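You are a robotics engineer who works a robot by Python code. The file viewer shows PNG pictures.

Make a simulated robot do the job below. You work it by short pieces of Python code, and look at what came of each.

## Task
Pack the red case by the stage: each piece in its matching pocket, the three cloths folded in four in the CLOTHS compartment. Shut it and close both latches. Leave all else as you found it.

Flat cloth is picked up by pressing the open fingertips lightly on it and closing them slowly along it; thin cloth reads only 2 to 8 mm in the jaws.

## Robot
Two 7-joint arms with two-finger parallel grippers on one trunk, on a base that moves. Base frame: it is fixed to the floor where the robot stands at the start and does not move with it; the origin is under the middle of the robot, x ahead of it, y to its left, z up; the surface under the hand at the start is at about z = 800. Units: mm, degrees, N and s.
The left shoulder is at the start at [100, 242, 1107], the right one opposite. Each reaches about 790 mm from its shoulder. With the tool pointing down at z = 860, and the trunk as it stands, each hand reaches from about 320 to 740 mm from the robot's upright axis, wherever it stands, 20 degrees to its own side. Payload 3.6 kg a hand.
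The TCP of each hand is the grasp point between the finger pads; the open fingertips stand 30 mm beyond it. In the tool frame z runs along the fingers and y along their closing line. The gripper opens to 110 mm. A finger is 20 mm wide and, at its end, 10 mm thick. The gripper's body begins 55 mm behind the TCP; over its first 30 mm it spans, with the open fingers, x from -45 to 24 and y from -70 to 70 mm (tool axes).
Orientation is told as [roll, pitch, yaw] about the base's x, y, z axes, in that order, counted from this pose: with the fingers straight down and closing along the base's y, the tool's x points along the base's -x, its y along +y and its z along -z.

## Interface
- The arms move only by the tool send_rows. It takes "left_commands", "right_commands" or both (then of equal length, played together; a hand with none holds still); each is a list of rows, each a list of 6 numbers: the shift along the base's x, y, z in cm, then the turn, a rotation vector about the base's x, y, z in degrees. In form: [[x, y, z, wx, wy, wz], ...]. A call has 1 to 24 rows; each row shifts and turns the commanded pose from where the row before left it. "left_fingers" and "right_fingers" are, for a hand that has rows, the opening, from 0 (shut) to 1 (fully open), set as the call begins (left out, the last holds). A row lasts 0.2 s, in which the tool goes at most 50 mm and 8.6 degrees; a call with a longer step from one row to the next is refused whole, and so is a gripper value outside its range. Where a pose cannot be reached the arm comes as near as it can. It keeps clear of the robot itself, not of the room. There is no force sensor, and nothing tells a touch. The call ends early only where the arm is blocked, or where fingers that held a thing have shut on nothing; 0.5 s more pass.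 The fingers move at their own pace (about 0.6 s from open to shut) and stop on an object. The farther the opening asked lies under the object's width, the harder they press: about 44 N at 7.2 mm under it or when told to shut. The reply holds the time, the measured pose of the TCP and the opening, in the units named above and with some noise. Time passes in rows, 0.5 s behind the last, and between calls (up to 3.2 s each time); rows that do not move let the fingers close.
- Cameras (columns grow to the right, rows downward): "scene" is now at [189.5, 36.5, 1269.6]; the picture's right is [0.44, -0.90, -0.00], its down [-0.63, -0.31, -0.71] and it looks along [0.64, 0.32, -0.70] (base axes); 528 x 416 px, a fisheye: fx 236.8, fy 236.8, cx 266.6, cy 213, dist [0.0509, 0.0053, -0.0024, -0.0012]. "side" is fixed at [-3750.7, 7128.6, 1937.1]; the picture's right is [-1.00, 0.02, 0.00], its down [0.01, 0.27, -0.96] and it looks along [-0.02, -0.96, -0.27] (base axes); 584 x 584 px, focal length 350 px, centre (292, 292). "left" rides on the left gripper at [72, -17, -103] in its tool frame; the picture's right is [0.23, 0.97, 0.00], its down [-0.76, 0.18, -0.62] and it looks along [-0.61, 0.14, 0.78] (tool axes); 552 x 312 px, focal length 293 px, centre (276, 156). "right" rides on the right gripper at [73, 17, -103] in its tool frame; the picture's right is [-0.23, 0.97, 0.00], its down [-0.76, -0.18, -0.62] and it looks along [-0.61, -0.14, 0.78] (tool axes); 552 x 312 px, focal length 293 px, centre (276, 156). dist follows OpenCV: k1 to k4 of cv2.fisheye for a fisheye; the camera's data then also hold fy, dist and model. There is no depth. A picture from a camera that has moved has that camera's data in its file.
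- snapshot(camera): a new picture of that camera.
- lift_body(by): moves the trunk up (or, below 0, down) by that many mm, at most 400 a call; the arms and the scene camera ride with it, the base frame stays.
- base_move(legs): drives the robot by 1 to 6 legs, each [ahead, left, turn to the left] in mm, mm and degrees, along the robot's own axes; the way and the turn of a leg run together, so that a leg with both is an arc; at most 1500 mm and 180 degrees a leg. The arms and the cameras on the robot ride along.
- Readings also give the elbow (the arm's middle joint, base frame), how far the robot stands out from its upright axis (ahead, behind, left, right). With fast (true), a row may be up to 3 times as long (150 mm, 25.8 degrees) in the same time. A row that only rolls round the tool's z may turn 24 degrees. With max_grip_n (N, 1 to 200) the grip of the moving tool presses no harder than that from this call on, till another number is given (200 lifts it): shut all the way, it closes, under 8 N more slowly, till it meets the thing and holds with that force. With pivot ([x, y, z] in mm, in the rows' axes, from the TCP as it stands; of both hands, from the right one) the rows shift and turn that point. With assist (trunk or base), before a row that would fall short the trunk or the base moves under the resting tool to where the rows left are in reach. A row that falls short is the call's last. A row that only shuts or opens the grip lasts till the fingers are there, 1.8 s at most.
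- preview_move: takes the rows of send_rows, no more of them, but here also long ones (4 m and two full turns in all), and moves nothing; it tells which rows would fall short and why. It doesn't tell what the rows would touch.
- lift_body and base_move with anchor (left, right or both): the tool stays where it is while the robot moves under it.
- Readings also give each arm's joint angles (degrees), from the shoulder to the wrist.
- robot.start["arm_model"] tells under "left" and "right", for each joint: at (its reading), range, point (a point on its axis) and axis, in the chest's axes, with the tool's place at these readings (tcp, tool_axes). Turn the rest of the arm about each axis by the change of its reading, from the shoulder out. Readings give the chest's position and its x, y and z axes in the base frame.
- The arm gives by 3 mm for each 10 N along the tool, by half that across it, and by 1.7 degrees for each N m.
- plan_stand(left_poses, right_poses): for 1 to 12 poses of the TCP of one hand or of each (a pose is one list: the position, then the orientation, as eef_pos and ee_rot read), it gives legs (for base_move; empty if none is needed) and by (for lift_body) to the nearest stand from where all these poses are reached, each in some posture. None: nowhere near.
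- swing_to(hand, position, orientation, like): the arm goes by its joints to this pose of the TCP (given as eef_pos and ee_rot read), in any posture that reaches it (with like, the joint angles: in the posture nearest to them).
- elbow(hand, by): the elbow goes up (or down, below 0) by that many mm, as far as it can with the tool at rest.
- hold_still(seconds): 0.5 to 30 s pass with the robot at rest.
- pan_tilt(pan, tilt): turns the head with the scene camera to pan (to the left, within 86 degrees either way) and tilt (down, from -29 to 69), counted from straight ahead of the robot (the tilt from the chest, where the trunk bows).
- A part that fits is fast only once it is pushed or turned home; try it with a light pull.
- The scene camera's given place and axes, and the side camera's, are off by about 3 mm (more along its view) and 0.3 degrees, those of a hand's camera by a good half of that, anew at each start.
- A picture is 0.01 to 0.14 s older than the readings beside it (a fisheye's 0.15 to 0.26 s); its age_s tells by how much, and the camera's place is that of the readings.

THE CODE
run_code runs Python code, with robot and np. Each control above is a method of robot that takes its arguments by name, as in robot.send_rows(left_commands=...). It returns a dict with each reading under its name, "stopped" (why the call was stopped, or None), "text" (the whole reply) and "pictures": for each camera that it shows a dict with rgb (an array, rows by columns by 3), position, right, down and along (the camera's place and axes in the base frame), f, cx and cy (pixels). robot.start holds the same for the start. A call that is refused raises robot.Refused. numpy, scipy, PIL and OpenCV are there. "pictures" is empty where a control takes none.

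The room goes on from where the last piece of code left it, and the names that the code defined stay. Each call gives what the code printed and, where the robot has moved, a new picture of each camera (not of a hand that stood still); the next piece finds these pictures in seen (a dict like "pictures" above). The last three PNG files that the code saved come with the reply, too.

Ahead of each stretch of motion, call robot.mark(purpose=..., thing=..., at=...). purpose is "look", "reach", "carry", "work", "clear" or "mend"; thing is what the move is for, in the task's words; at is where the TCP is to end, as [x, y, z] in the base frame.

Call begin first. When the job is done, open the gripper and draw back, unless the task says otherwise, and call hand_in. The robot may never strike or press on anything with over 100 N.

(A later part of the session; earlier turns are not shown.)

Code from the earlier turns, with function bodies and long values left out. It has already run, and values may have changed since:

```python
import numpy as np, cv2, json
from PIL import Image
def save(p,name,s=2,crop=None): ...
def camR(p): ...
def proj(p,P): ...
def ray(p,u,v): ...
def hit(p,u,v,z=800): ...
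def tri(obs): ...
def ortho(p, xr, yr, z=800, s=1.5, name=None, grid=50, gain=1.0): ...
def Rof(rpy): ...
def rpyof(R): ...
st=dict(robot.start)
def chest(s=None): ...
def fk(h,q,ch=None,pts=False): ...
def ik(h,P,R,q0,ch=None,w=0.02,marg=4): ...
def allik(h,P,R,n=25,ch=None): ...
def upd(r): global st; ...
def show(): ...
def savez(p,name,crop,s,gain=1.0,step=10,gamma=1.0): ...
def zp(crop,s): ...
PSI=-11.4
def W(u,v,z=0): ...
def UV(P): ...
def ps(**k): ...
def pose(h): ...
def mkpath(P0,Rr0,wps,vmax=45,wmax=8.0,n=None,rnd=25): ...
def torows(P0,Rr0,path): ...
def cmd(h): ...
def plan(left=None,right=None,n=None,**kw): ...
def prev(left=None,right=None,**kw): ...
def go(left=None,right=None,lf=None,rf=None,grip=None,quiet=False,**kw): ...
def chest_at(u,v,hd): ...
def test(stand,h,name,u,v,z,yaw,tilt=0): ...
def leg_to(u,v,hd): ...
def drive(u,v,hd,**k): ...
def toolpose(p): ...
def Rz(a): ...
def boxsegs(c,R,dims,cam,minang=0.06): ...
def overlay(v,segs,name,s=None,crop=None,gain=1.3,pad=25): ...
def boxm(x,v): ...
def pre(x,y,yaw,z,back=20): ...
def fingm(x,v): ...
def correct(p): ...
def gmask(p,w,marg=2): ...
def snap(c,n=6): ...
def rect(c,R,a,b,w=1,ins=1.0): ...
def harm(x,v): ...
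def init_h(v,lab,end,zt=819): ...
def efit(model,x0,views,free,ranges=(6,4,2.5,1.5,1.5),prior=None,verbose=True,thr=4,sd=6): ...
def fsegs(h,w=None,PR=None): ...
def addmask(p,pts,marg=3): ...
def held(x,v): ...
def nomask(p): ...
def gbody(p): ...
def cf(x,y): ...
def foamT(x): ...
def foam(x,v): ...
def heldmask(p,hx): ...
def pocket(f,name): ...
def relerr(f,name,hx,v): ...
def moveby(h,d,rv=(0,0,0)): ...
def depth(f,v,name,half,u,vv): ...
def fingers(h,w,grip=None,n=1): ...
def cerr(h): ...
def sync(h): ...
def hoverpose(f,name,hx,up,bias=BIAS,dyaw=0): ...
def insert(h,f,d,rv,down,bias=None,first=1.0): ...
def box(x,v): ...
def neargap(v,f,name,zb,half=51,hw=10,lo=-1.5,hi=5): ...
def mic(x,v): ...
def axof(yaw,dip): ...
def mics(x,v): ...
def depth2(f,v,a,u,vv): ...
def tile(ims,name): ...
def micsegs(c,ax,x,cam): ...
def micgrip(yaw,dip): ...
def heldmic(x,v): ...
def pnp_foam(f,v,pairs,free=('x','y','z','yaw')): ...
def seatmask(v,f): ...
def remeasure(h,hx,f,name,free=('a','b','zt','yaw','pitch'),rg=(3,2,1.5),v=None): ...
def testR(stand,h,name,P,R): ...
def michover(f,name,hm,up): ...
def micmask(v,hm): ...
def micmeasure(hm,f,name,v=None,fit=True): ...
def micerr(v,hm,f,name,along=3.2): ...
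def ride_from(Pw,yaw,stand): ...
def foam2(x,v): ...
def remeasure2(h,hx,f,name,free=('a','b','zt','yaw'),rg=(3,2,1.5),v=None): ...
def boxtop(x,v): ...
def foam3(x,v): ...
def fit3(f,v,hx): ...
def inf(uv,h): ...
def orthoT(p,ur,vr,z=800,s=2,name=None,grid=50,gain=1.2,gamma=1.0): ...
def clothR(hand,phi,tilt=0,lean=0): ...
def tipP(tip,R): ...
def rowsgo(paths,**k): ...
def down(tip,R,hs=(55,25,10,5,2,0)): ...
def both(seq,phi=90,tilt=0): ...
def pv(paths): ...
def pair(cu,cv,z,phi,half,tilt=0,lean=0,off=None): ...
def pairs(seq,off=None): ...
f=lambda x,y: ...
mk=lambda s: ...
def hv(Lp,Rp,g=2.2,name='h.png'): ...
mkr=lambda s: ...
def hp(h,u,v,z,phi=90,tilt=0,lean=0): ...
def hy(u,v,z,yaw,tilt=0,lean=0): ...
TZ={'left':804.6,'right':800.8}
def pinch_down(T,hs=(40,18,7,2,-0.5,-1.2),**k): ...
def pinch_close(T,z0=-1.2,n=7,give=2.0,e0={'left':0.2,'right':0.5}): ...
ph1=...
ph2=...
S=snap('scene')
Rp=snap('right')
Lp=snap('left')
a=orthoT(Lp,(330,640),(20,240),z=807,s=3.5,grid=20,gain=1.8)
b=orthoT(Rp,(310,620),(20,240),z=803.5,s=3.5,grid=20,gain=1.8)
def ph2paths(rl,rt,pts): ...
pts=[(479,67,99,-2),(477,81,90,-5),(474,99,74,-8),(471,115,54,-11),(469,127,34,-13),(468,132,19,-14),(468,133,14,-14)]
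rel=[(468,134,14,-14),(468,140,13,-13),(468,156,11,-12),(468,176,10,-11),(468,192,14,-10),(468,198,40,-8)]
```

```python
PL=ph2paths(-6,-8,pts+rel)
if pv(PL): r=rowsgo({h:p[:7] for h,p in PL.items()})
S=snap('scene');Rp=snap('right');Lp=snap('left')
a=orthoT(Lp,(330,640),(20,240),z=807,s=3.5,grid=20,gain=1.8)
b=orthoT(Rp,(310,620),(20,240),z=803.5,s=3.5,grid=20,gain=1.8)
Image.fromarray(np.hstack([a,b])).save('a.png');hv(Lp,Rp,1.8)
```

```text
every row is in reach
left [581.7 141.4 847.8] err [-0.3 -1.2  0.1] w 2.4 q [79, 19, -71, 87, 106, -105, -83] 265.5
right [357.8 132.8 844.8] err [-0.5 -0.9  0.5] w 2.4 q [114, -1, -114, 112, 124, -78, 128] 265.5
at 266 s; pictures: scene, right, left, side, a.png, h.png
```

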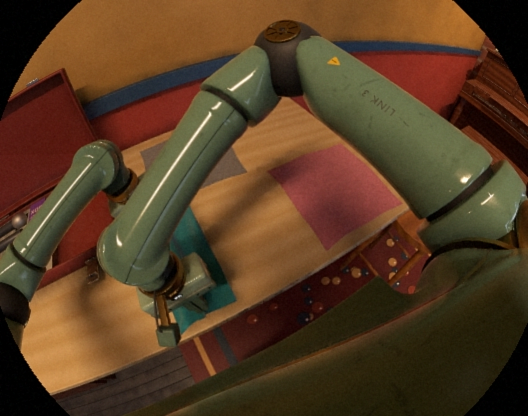

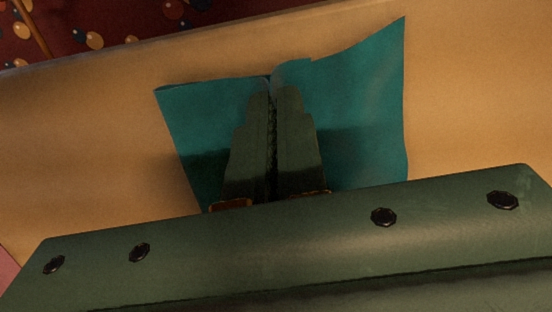

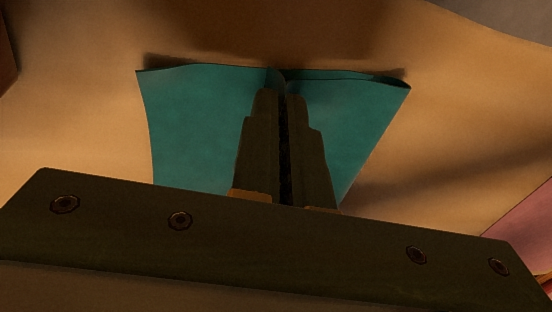

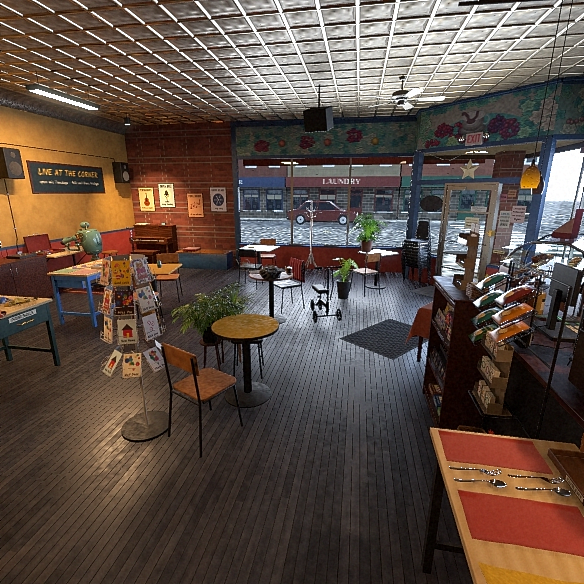

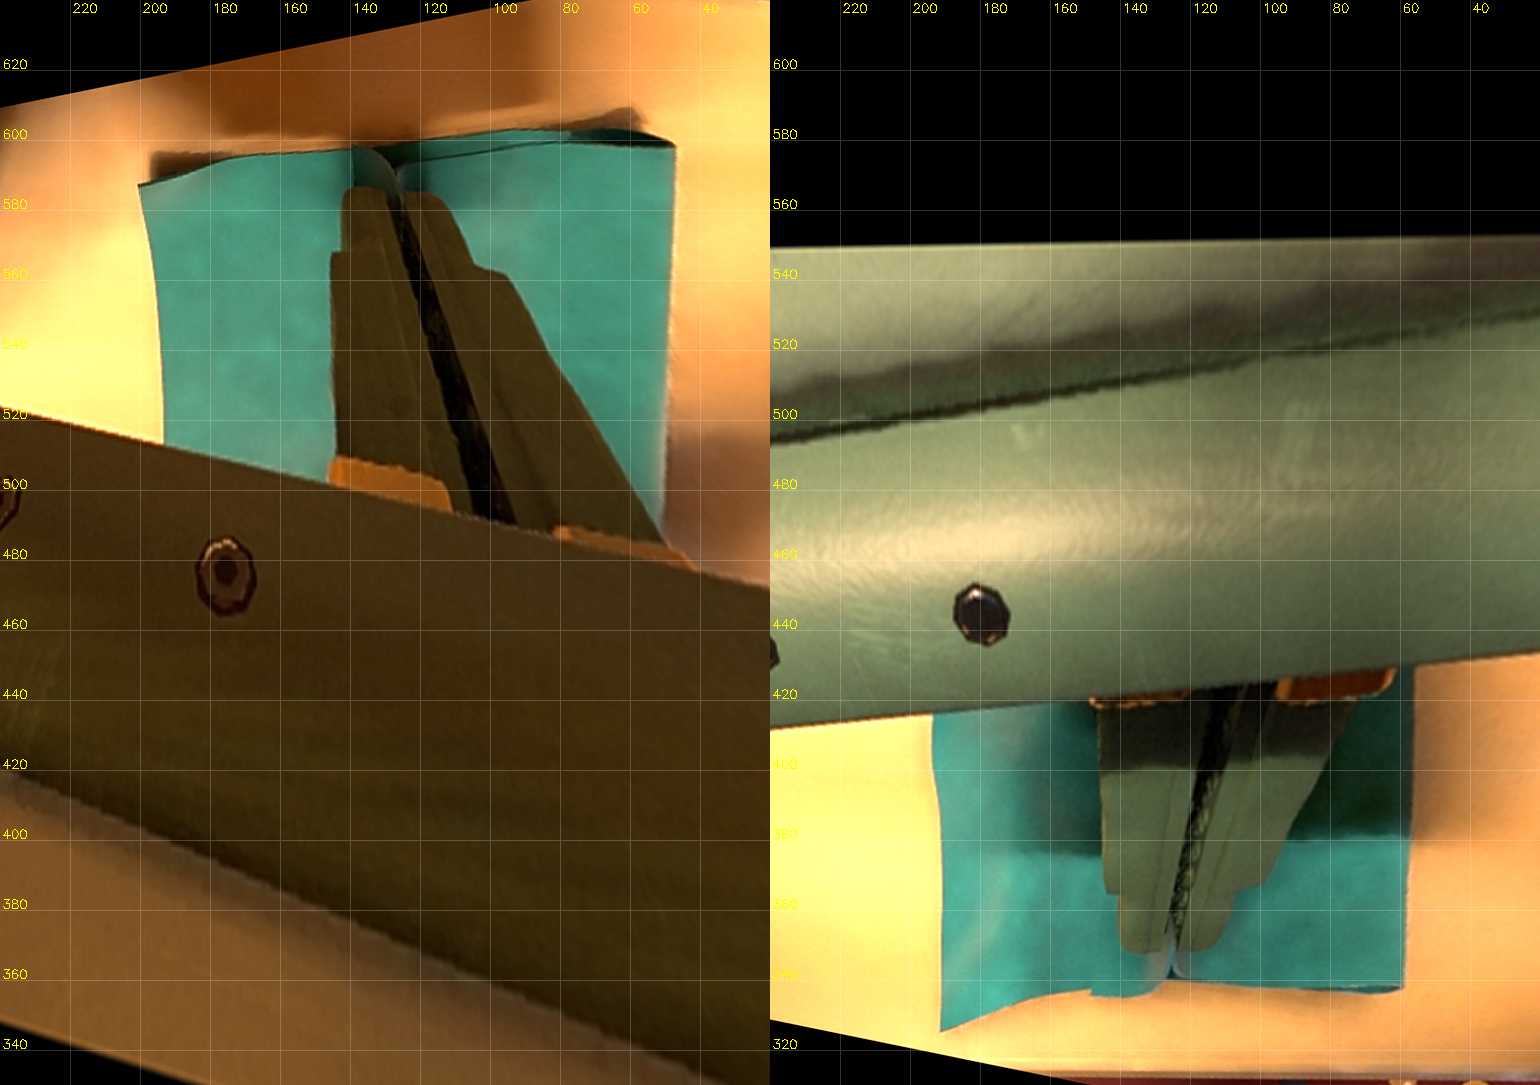

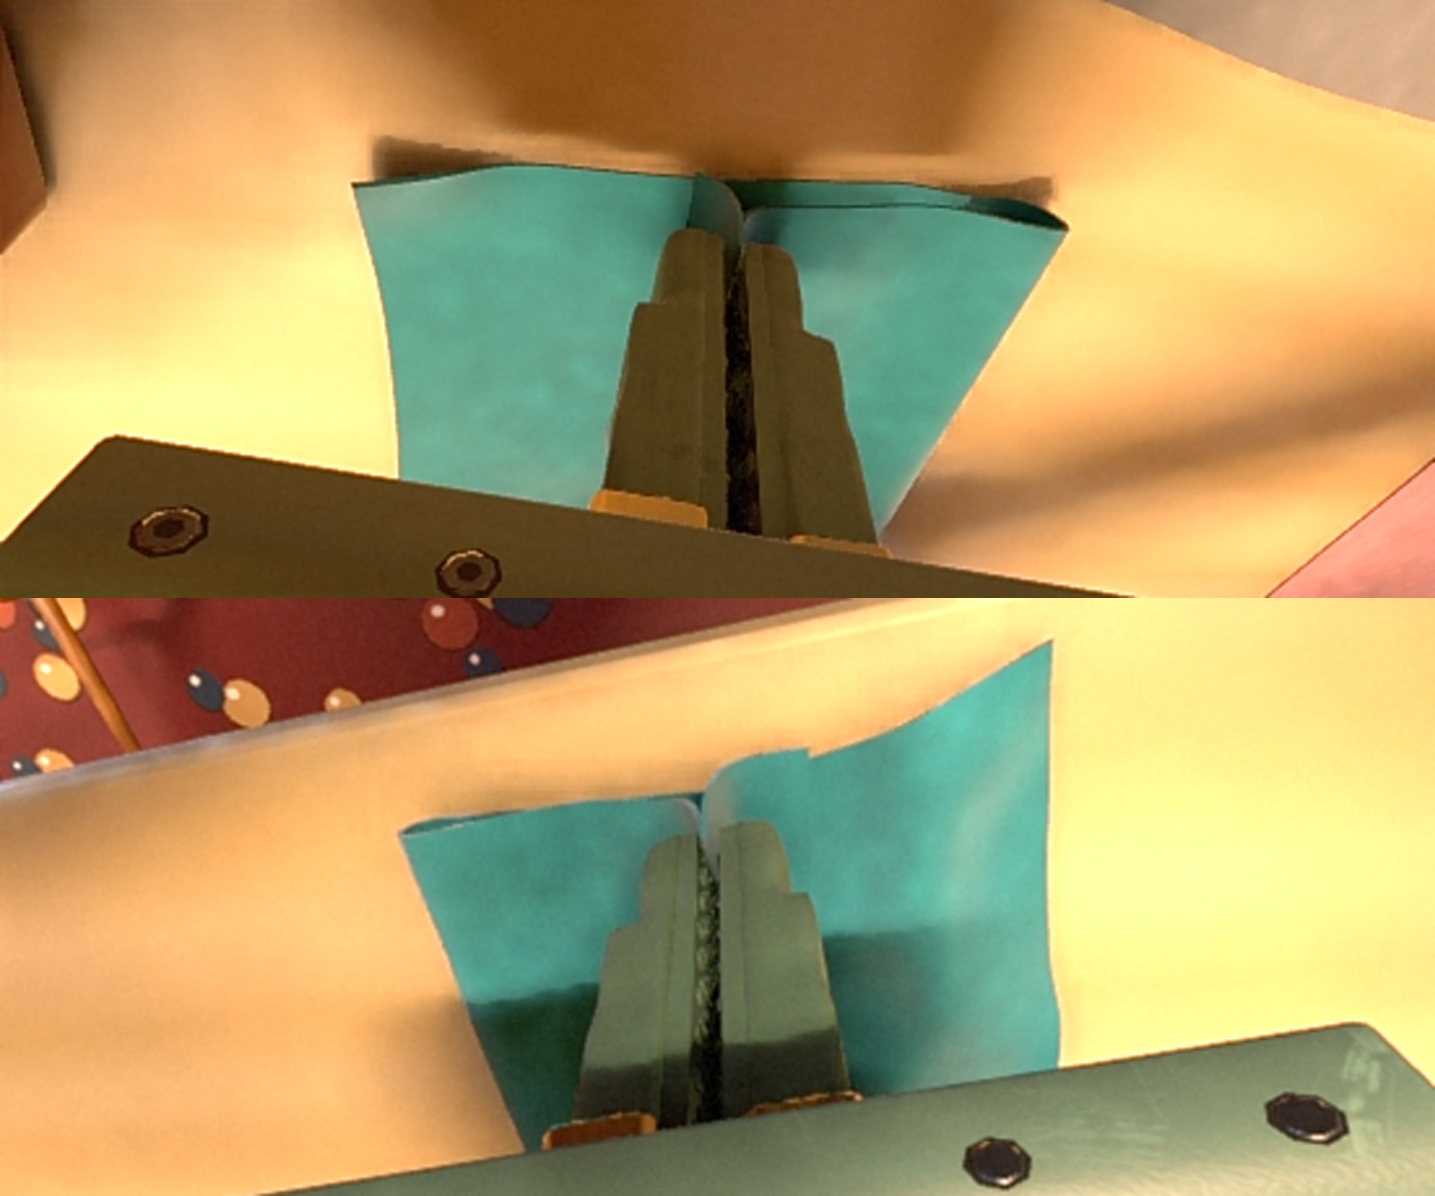

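```python
def ph2p(pts,phi=2.0,rl=-6,rt=-8):
    pl=pairs([(u,v,h,phi,114,0,l) for u,v,h,l in pts]);pl['right']=[pair(u,v,h,phi,114,rt,rl)['right'] for u,v,h,l in pts];return pl
def shiftv(pl,h,dv): pl[h]=[(P+Rz(PSI)@[0,dv,0],R) for P,R in pl[h]];return pl
r=rowsgo(shiftv(ph2p([(468,139,13,-14)],1.2),'left',2))
rel=[(468,139,13,-14),(468,142,13,-13),(468,156,11.5,-12),(468,176,10.5,-11),(468,192,13,-10),(468,198,40,-8)]
PL=shiftv(ph2p(rel,1.2),'left',2)
robot.mark(purpose='clear',thing='teal cloth, first fold',at=[float(x) for x in W(468,198,875)])
if pv(PL): r=rowsgo(PL,left_fingers=24/110,right_fingers=24/110)
S=snap('scene');Rp=snap('right');Lp=snap('left')
a=orthoT(Lp,(330,640),(20,240),z=807,s=3.5,grid=20,gain=1.8)
b=orthoT(Rp,(310,620),(20,240),z=803.5,s=3.5,grid=20,gain=1.8)
Image.fromarray(np.hstack([a,b])).save('a.png');hv(Lp,Rp,1.8)
```

```text
left [581.7 149.  847.3] err [-0.4 -1.6  0.6] w 2.4 q [79, 20, -71, 88, 106, -105, -84] 266.3
right [358.  138.6 843.7] err [-0.4 -1.2  0.4] w 2.4 q [114, -2, -114, 111, 124, -78, 128] 266.3
every row is in reach
left [581.8 205.2 874. ] err [-0.3 -1.3 -0.3] w 24.5 q [84, 27, -73, 92, 114, -112, -81] 268.2
right [357.5 197.9 870.8] err [-0.8 -0.8  0.5] w 24.3 q [116, -11, -109, 100, 133, -84, 128] 268.2
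at 268 s; pictures: scene, right, left, side, a.png, h.png
```

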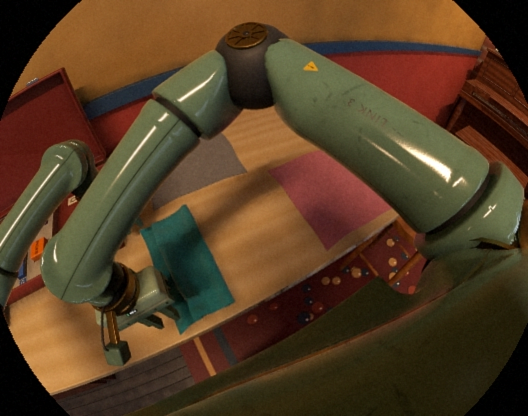

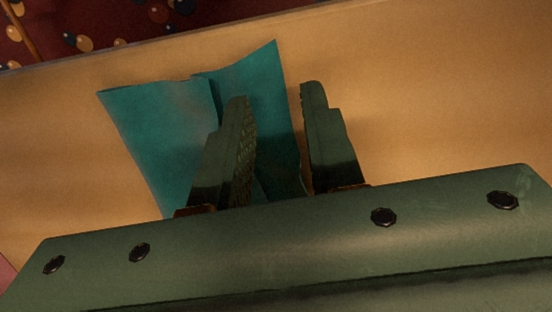

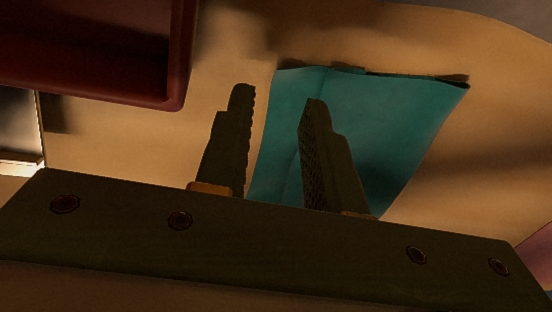

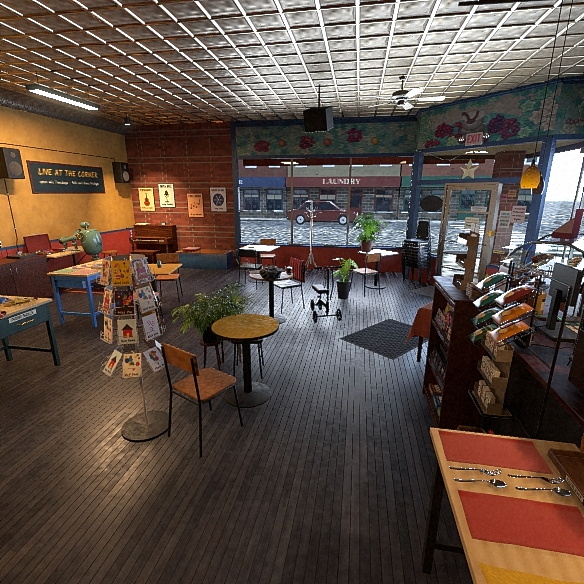

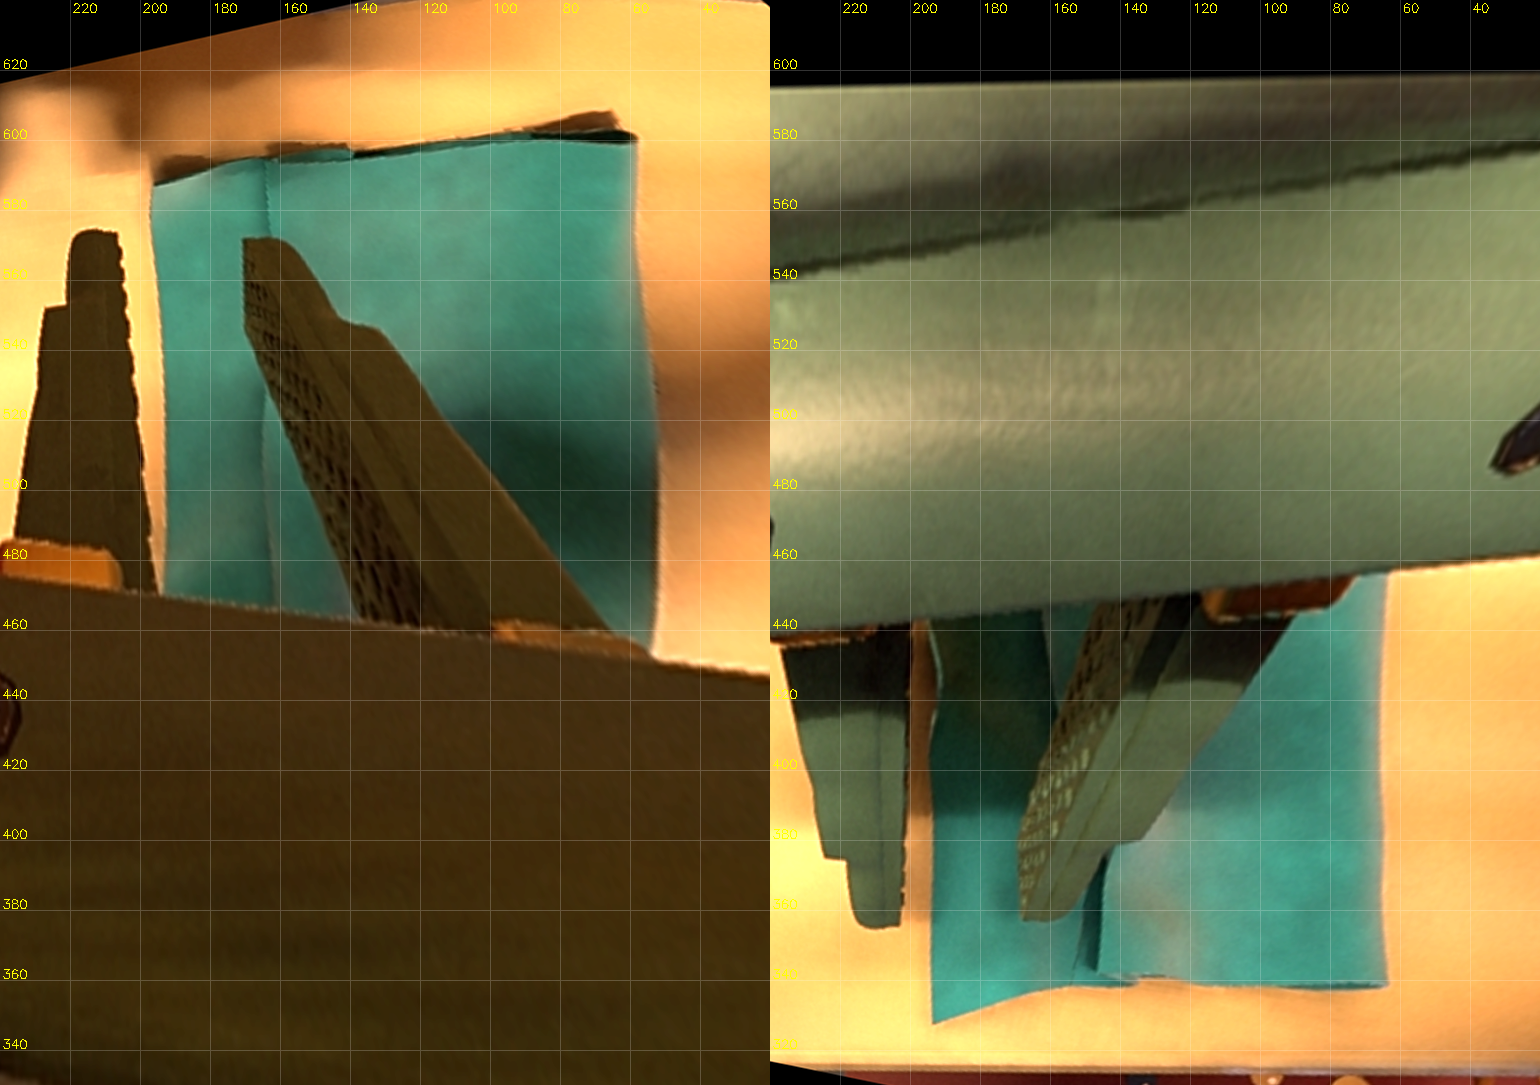

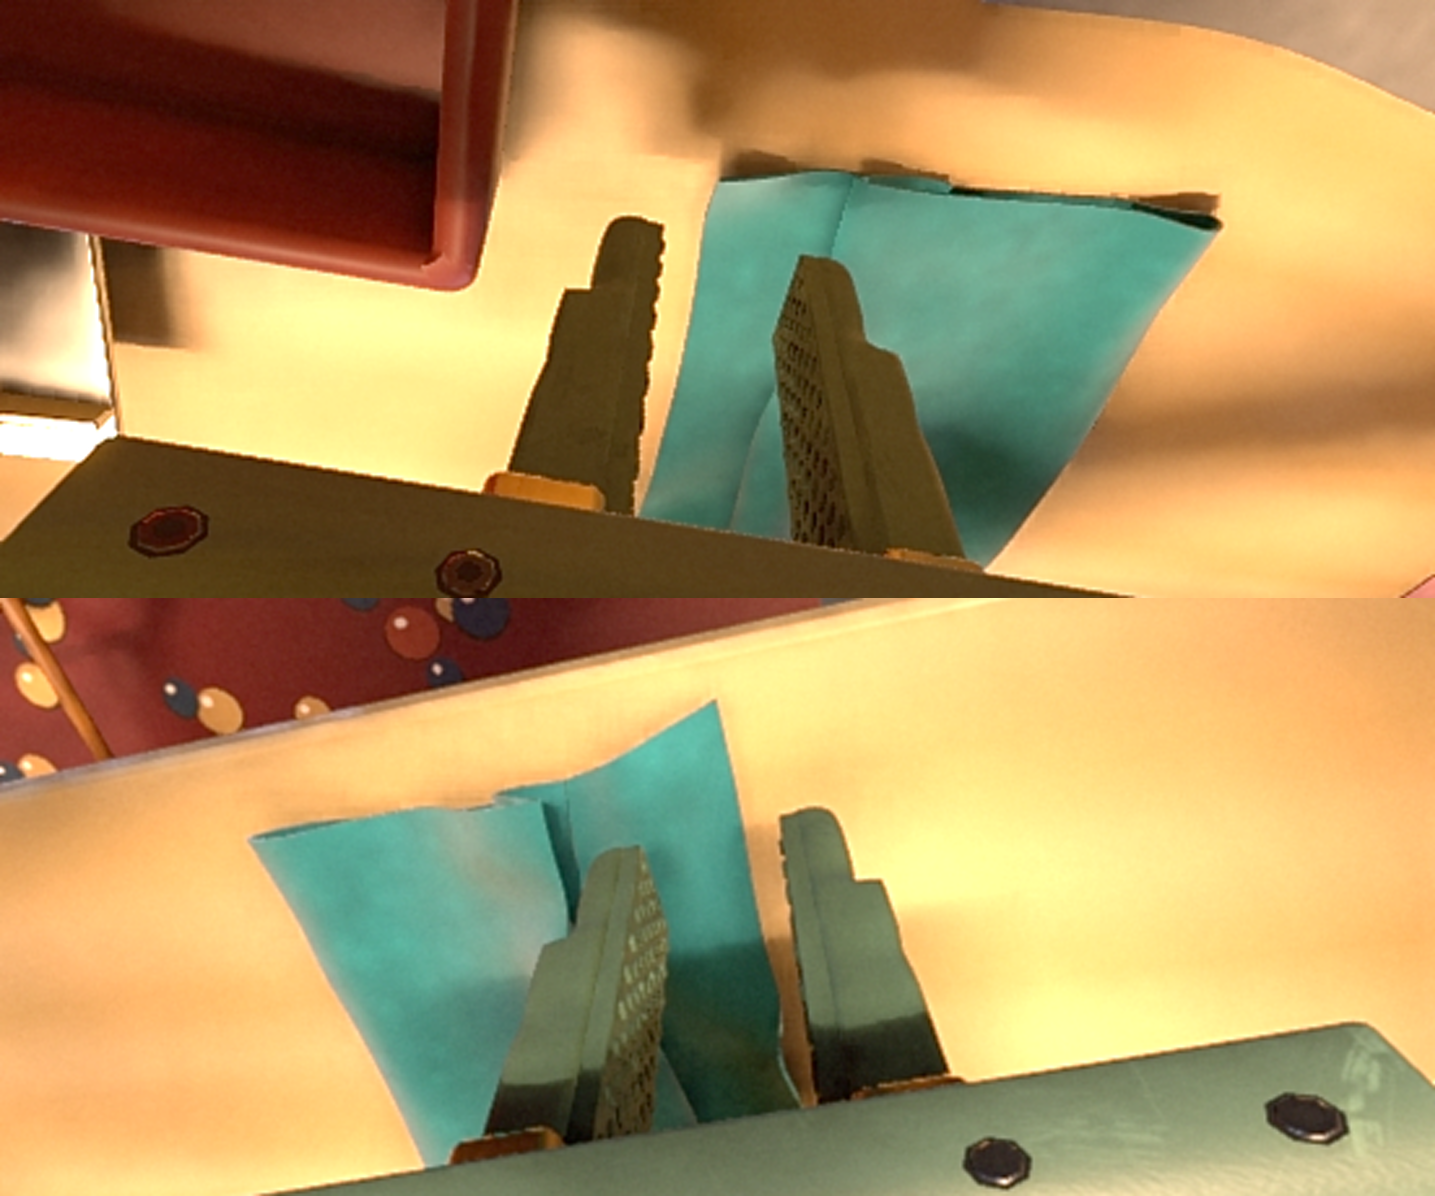

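```python
robot.mark(purpose='mend',thing='teal cloth, hem corners',at=[float(x) for x in W(464,175,834)])
T={'left':(575,176,-180,0,0),'right':(353,173,0,-6,0)}
pl={'left':[hy(u,v,TZ['left']+z,-180,0,l) for u,v,z,l in((579,190,30,-4),(576,182,14,-1),(575,181,5,0),(575,181,2.5,0))],
    'right':[hy(u,v,TZ['right']+z,0,-6,l) for u,v,z,l in((354,186,30,-3),(353,176,14,-1),(353,175,6,0),(353,175,3.5,0))]}
if pv(pl):
    rowsgo(pl,left_fingers=15/110,right_fingers=18/110)
    Rp=snap('right');Lp=snap('left');hv(Lp,Rp,1.9)
```

```text
every row is in reach
Traceback (most recent call last):
  File "code150", line 6, in <module>
    rowsgo(pl,left_fingers=15/110,right_fingers=18/110)
    ~~~~~~^^^^^^^^^^^^^^^^^^^^^^^^^^^^^^^^^^^^^^^^^^^^^
  File "code89", line 7, in rowsgo
    r=upd(robot.send_rows(**a,**k))
          ~~~~~~~~~~~~~~~^^^^^^^^^
Refused: row 1 steps farther than a row can; nothing moved
at 268 s; pictures: scene, side
```

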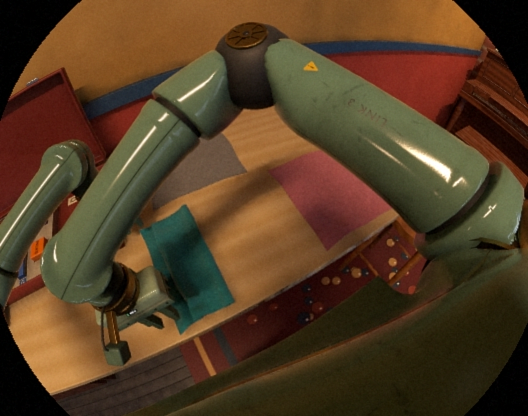

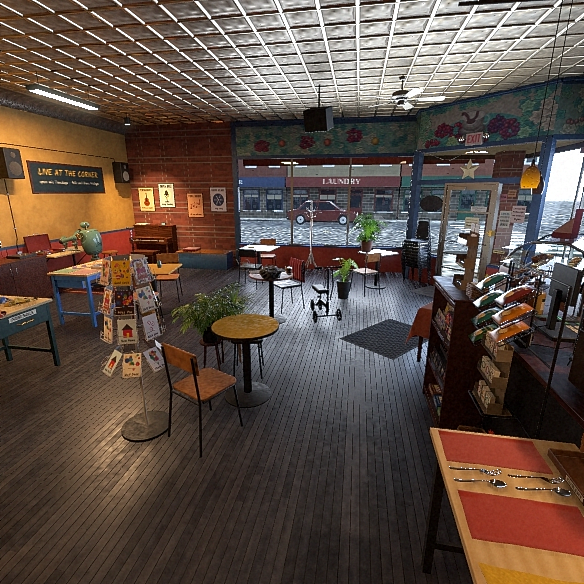

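```python
pl['right']=[hy(u,v,TZ['right']+z,0,-6,l) for u,v,z,l in((354,186,30,3),(353,176,14,1),(353,175,6,0),(353,175,3.5,0))]
if pv(pl):
    rowsgo(pl,left_fingers=15/110,right_fingers=18/110)
    Rp=snap('right');Lp=snap('left');hv(Lp,Rp,1.9)
```

```text
every row is in reach
left [575.6 179.6 837.2] err [ 0.3 -1.5  0.1] w 15.3 q [84, 20, -79, 87, 110, -115, -77] 270.0
right [356.7 173.6 834.3] err [ 0.3 -1.5  0.2] w 16.3 q [112, -5, -113, 109, 117, -74, 130] 270.0
at 270 s; pictures: scene, right, left, side, h.png
```

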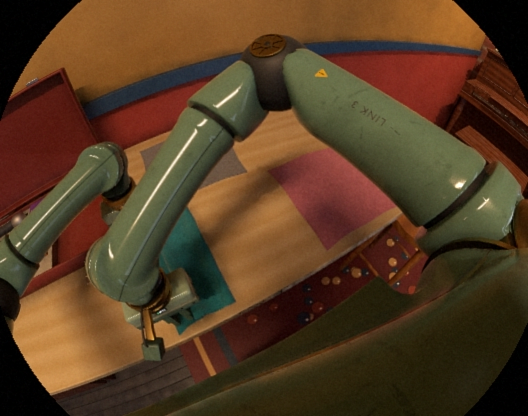

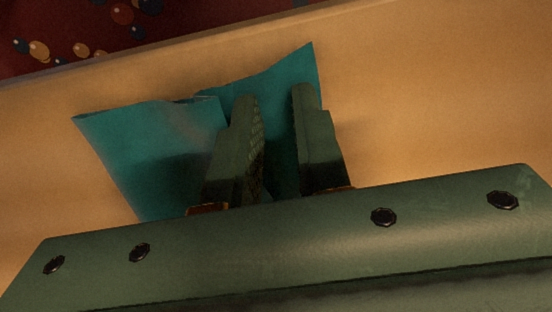

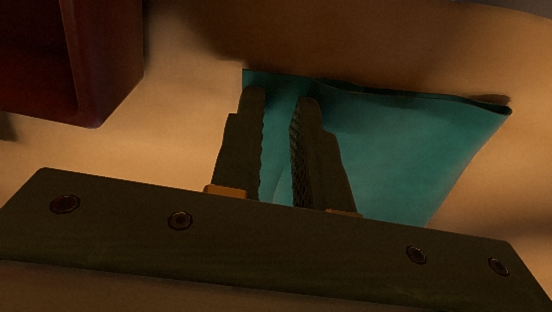

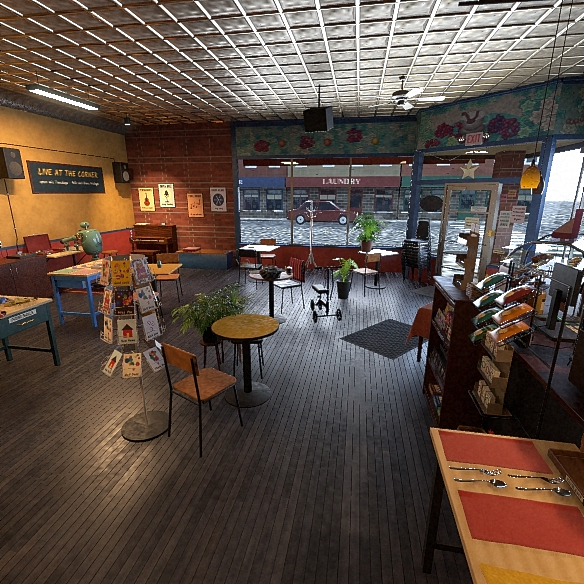

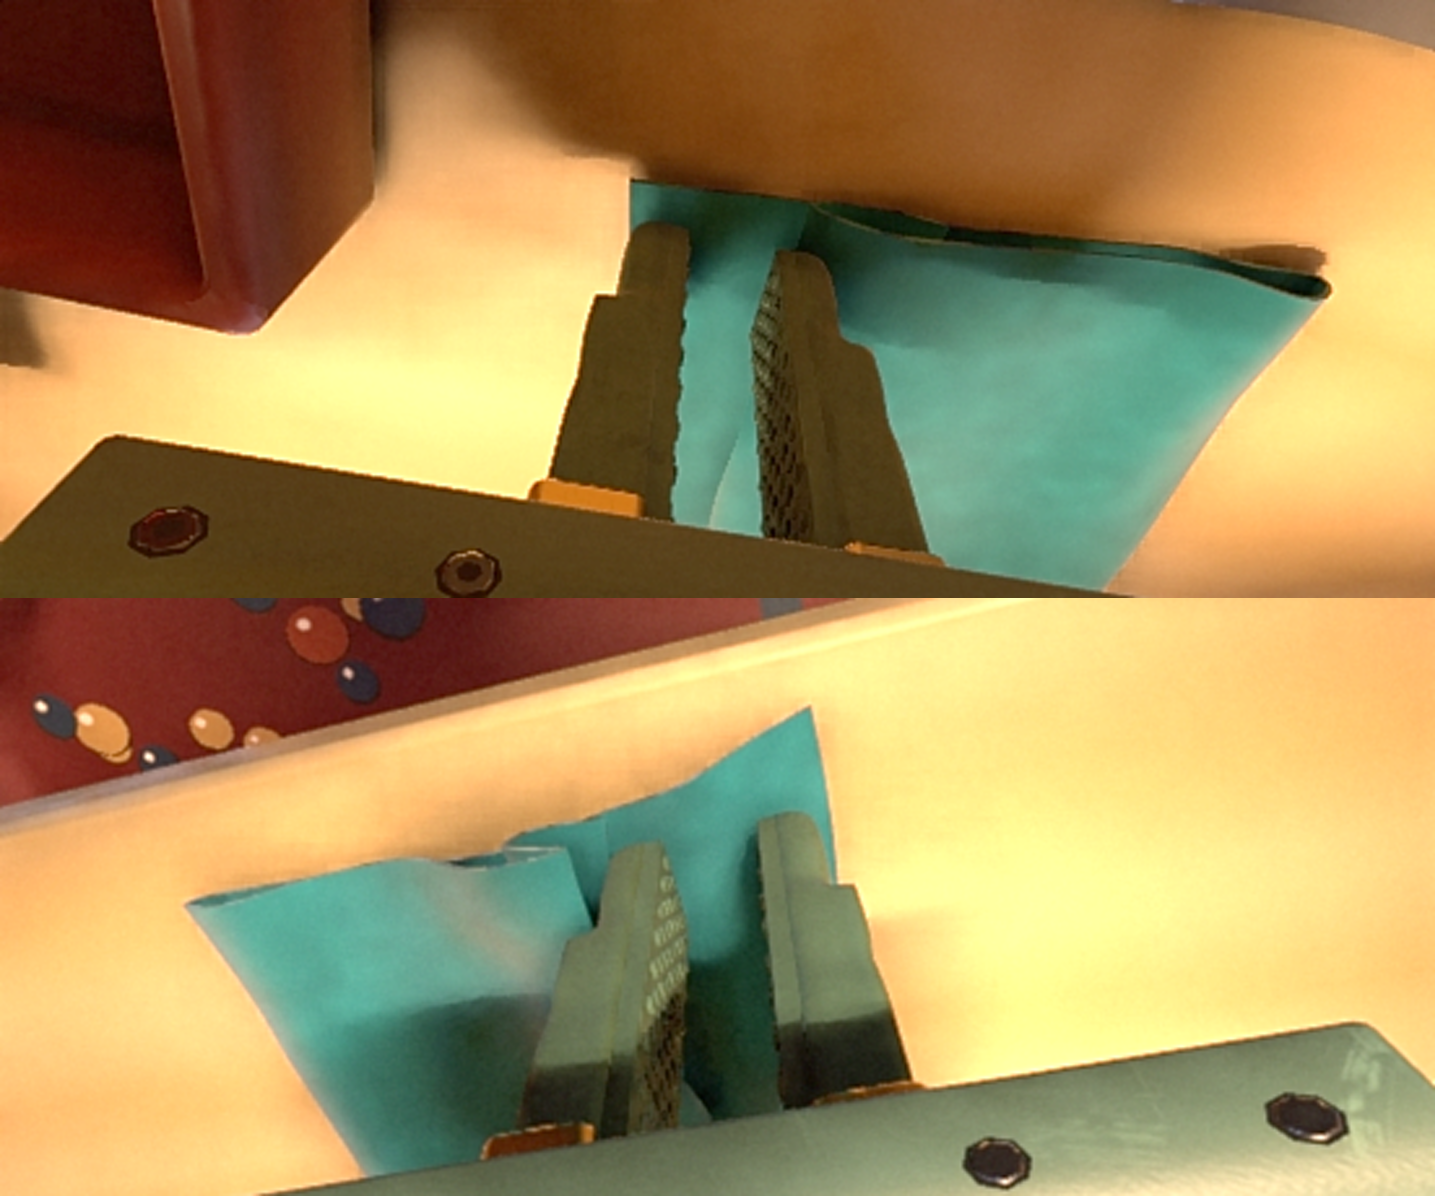

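```python
r=rowsgo({'left':[hy(575,v,TZ['left']+z,-180) for v,z in((184,10),(190,8),(190,0.8))]})
pl={'left':[hy(575,v,TZ['left']+z,-180) for v,z in((186,0.8),(181,0.8),(180.5,-1.5))],'right':[hy(353,177,TZ['right']+z,0,-6,0) for z in(3,1.5,-0.7)]}
r=rowsgo(pl,left_fingers=26/110,right_fingers=26/110)
Rp=snap('right');Lp=snap('left');hv(Lp,Rp,1.9)
```

```text
left [575.1 188.6 835.2] err [-0.2 -1.4 -0.2] w 15.3 q [84, 21, -79, 88, 110, -114, -77] 271.0
left [575.4 179.8 835.2] err [ 0.3 -0.8  2.1] w 26.2 q [84, 20, -79, 87, 110, -114, -77] 271.8
right [356.2 175.9 831.6] err [-0.2 -1.1  1.7] w 26.4 q [111, -5, -113, 109, 117, -74, 130] 271.8
at 272 s; pictures: scene, right, left, side, h.png
```

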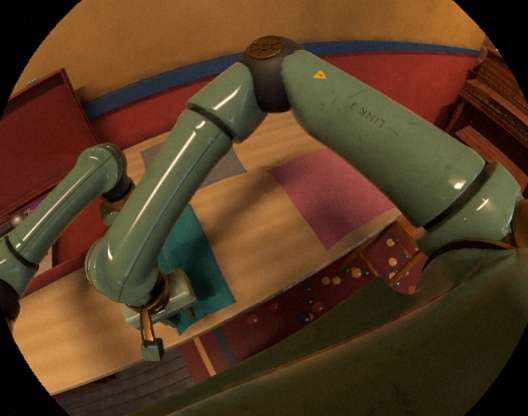

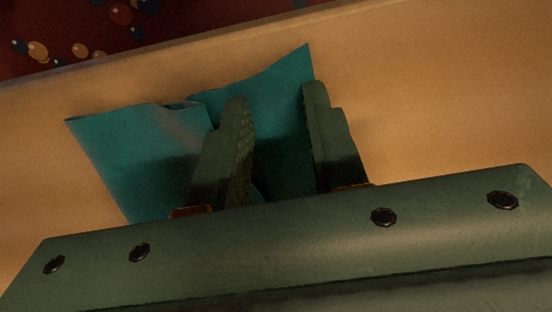

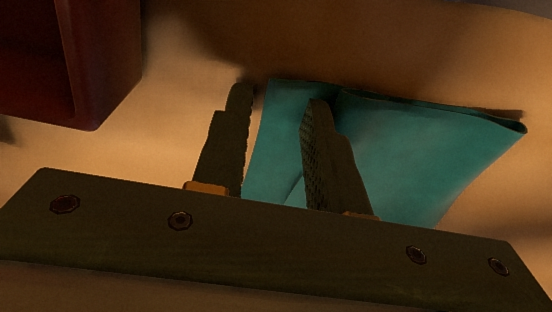

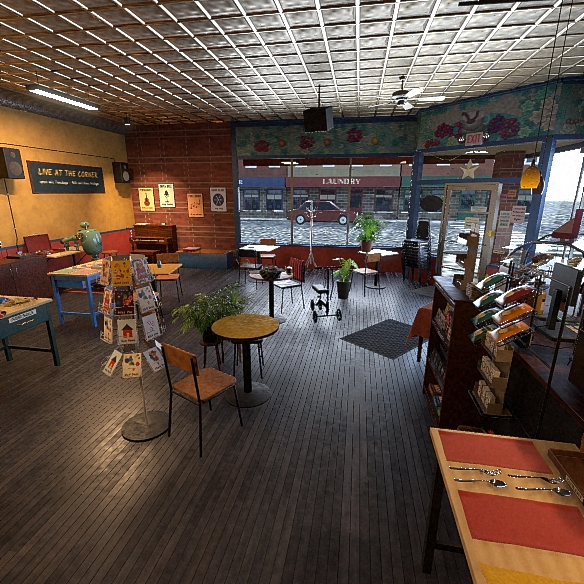

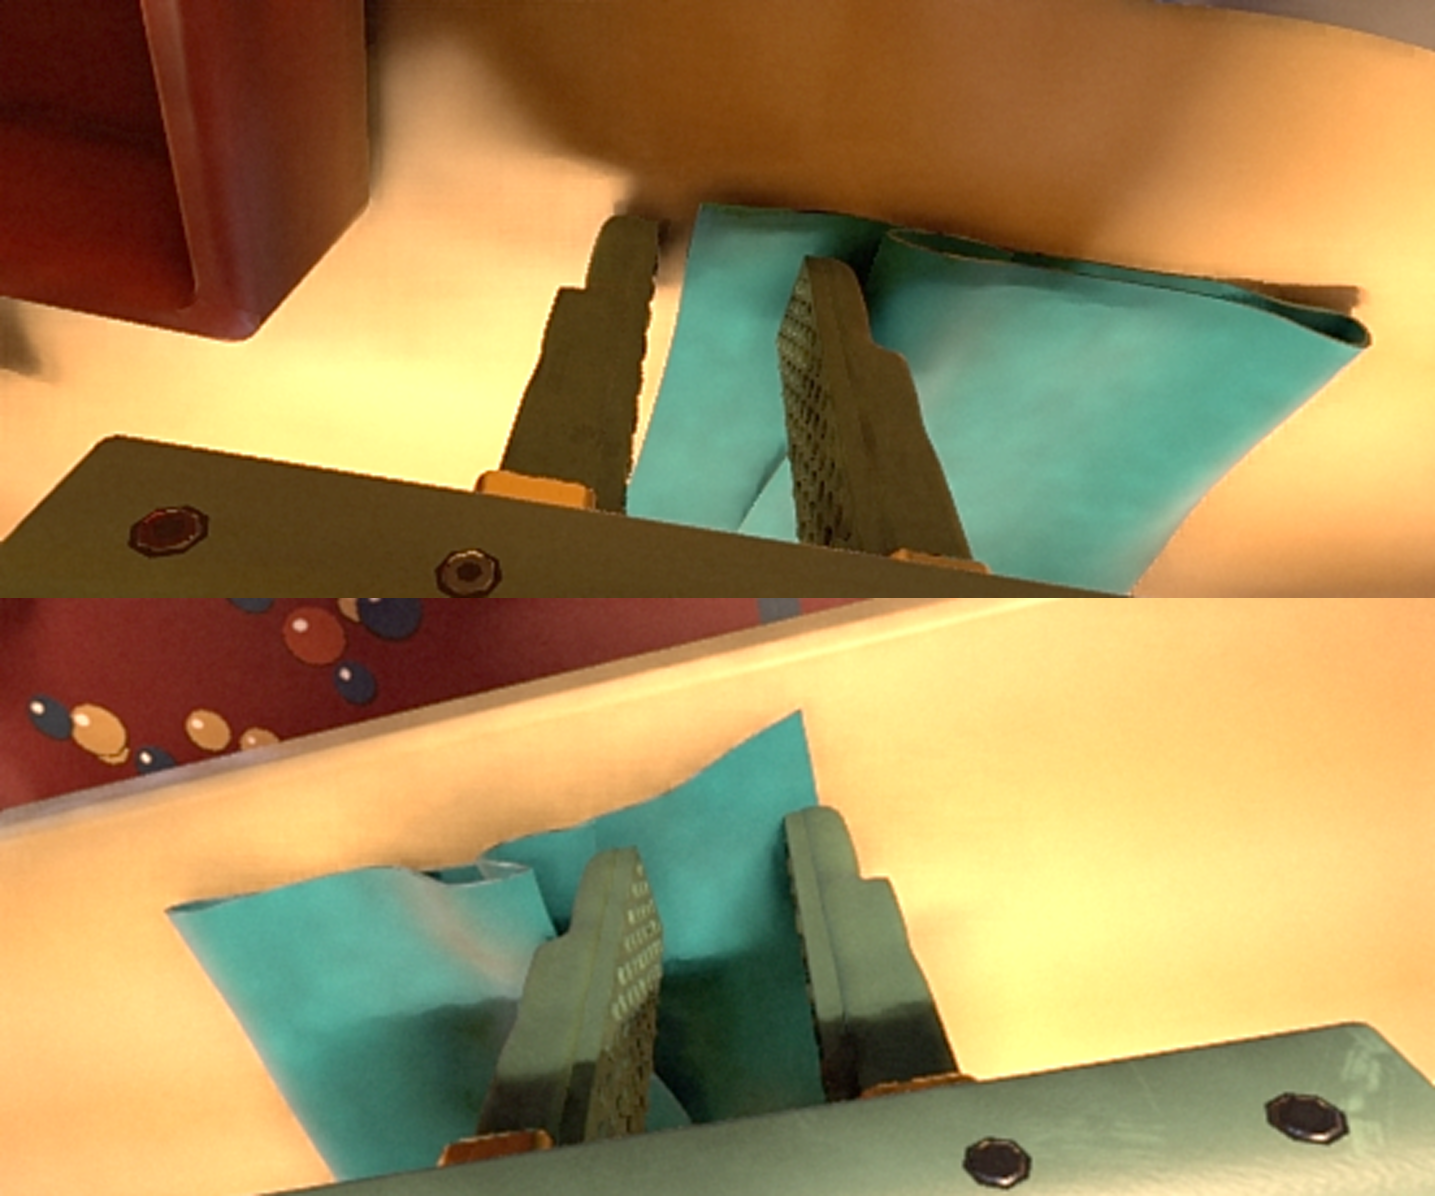

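```python
print(UV(hit(Lp,270,79,804)).round(1),UV(hit(Lp,262,118,804)).round(1),UV(hit(Lp,340,90,808)).round(1))
r=rowsgo({'left':[hy(575,v,TZ['left']+z,-180,0,l) for v,z,l in((180.5,8,-1),(171,9,-3),(170.5,3,-3),(170.5,-0.8,-3))]},left_fingers=22/110)
Rp=snap('right');Lp=snap('left');hv(Lp,Rp,1.9)
```

```text
[589.3 185.2 804. ] [566.7 184.6 804. ] [593.3 151.3 808. ]
left [575.5 170.3 835.2] err [ 0.1 -1.8  1.4] w 22.3 q [83, 19, -77, 87, 109, -112, -78] 273.0
at 273 s; pictures: scene, left, side, h.png
```

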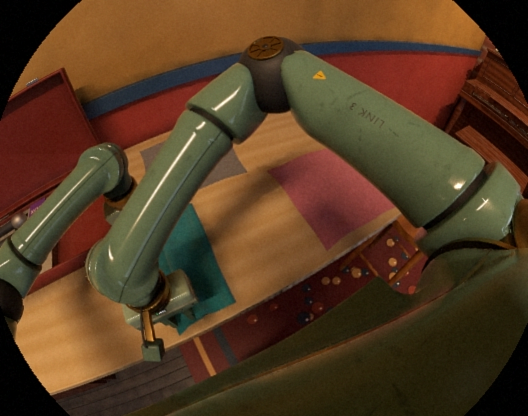

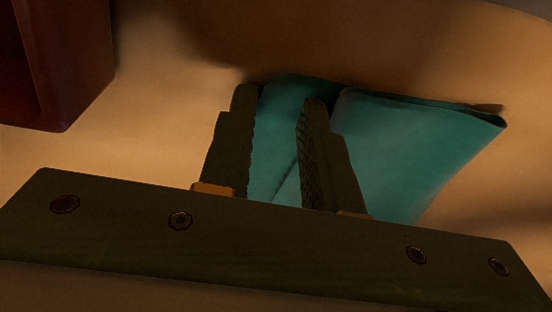

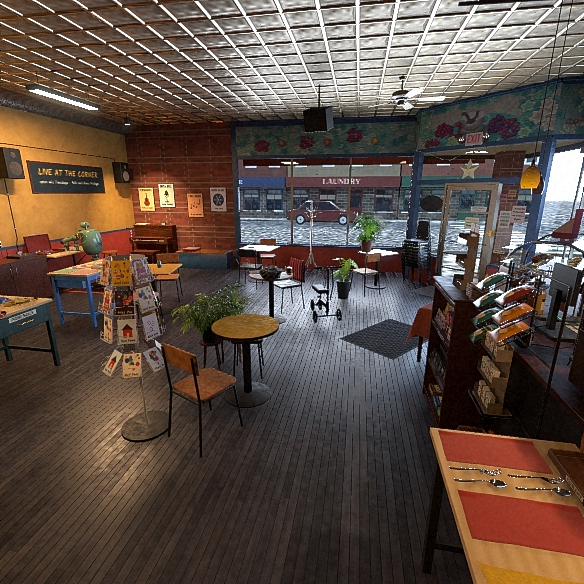

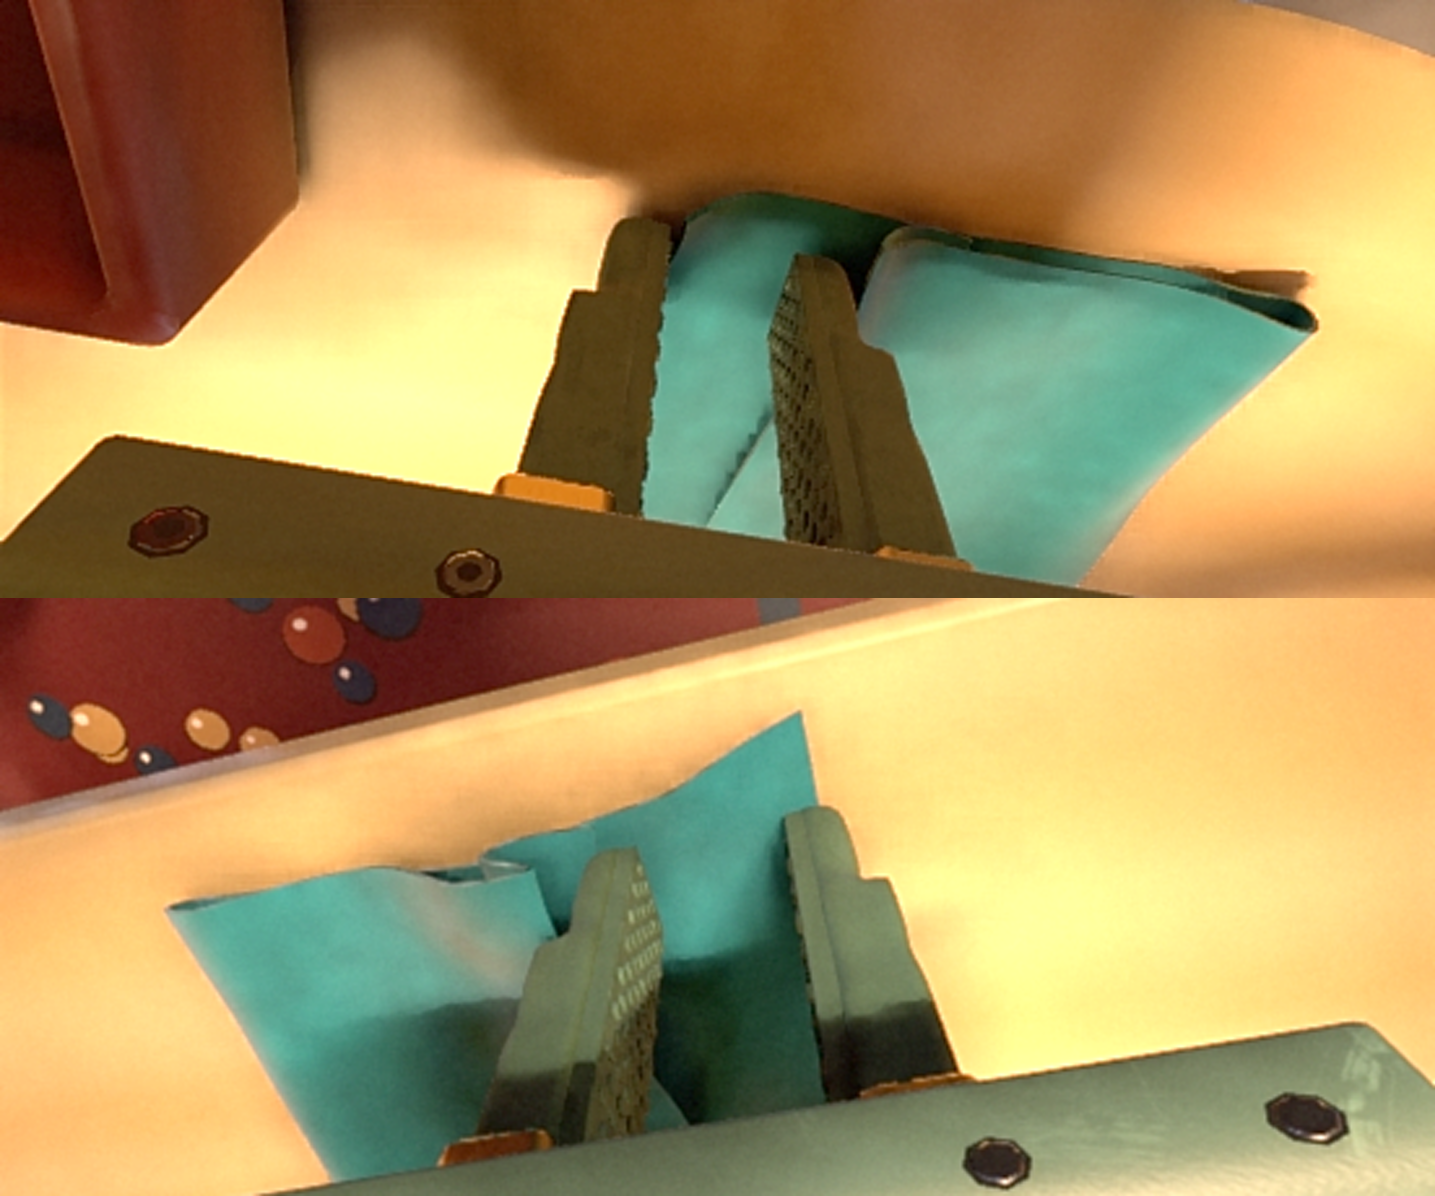

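```python
pl={'left':[hy(575,170.5,TZ['left']-1.2,-180,0,-3)]*8,'right':[hy(353,177,TZ['right']-1.2,0,-6,0)]*8}
r=rowsgo(pl,left_fingers=0,right_fingers=0,max_grip_n=7.5)
Rp=snap('right');Lp=snap('left');hv(Lp,Rp,1.9)
```

```text
left [575.4 170.5 835. ] err [ 0.  -1.6  1.6] w 0.0 q [83, 19, -77, 87, 108, -112, -78] 276.2
right [356.2 176.2 831.5] err [-0.1 -0.8  2.1] w 3.4 q [111, -5, -113, 109, 117, -74, 130] 276.2
at 276 s; pictures: scene, right, left, side, h.png
```

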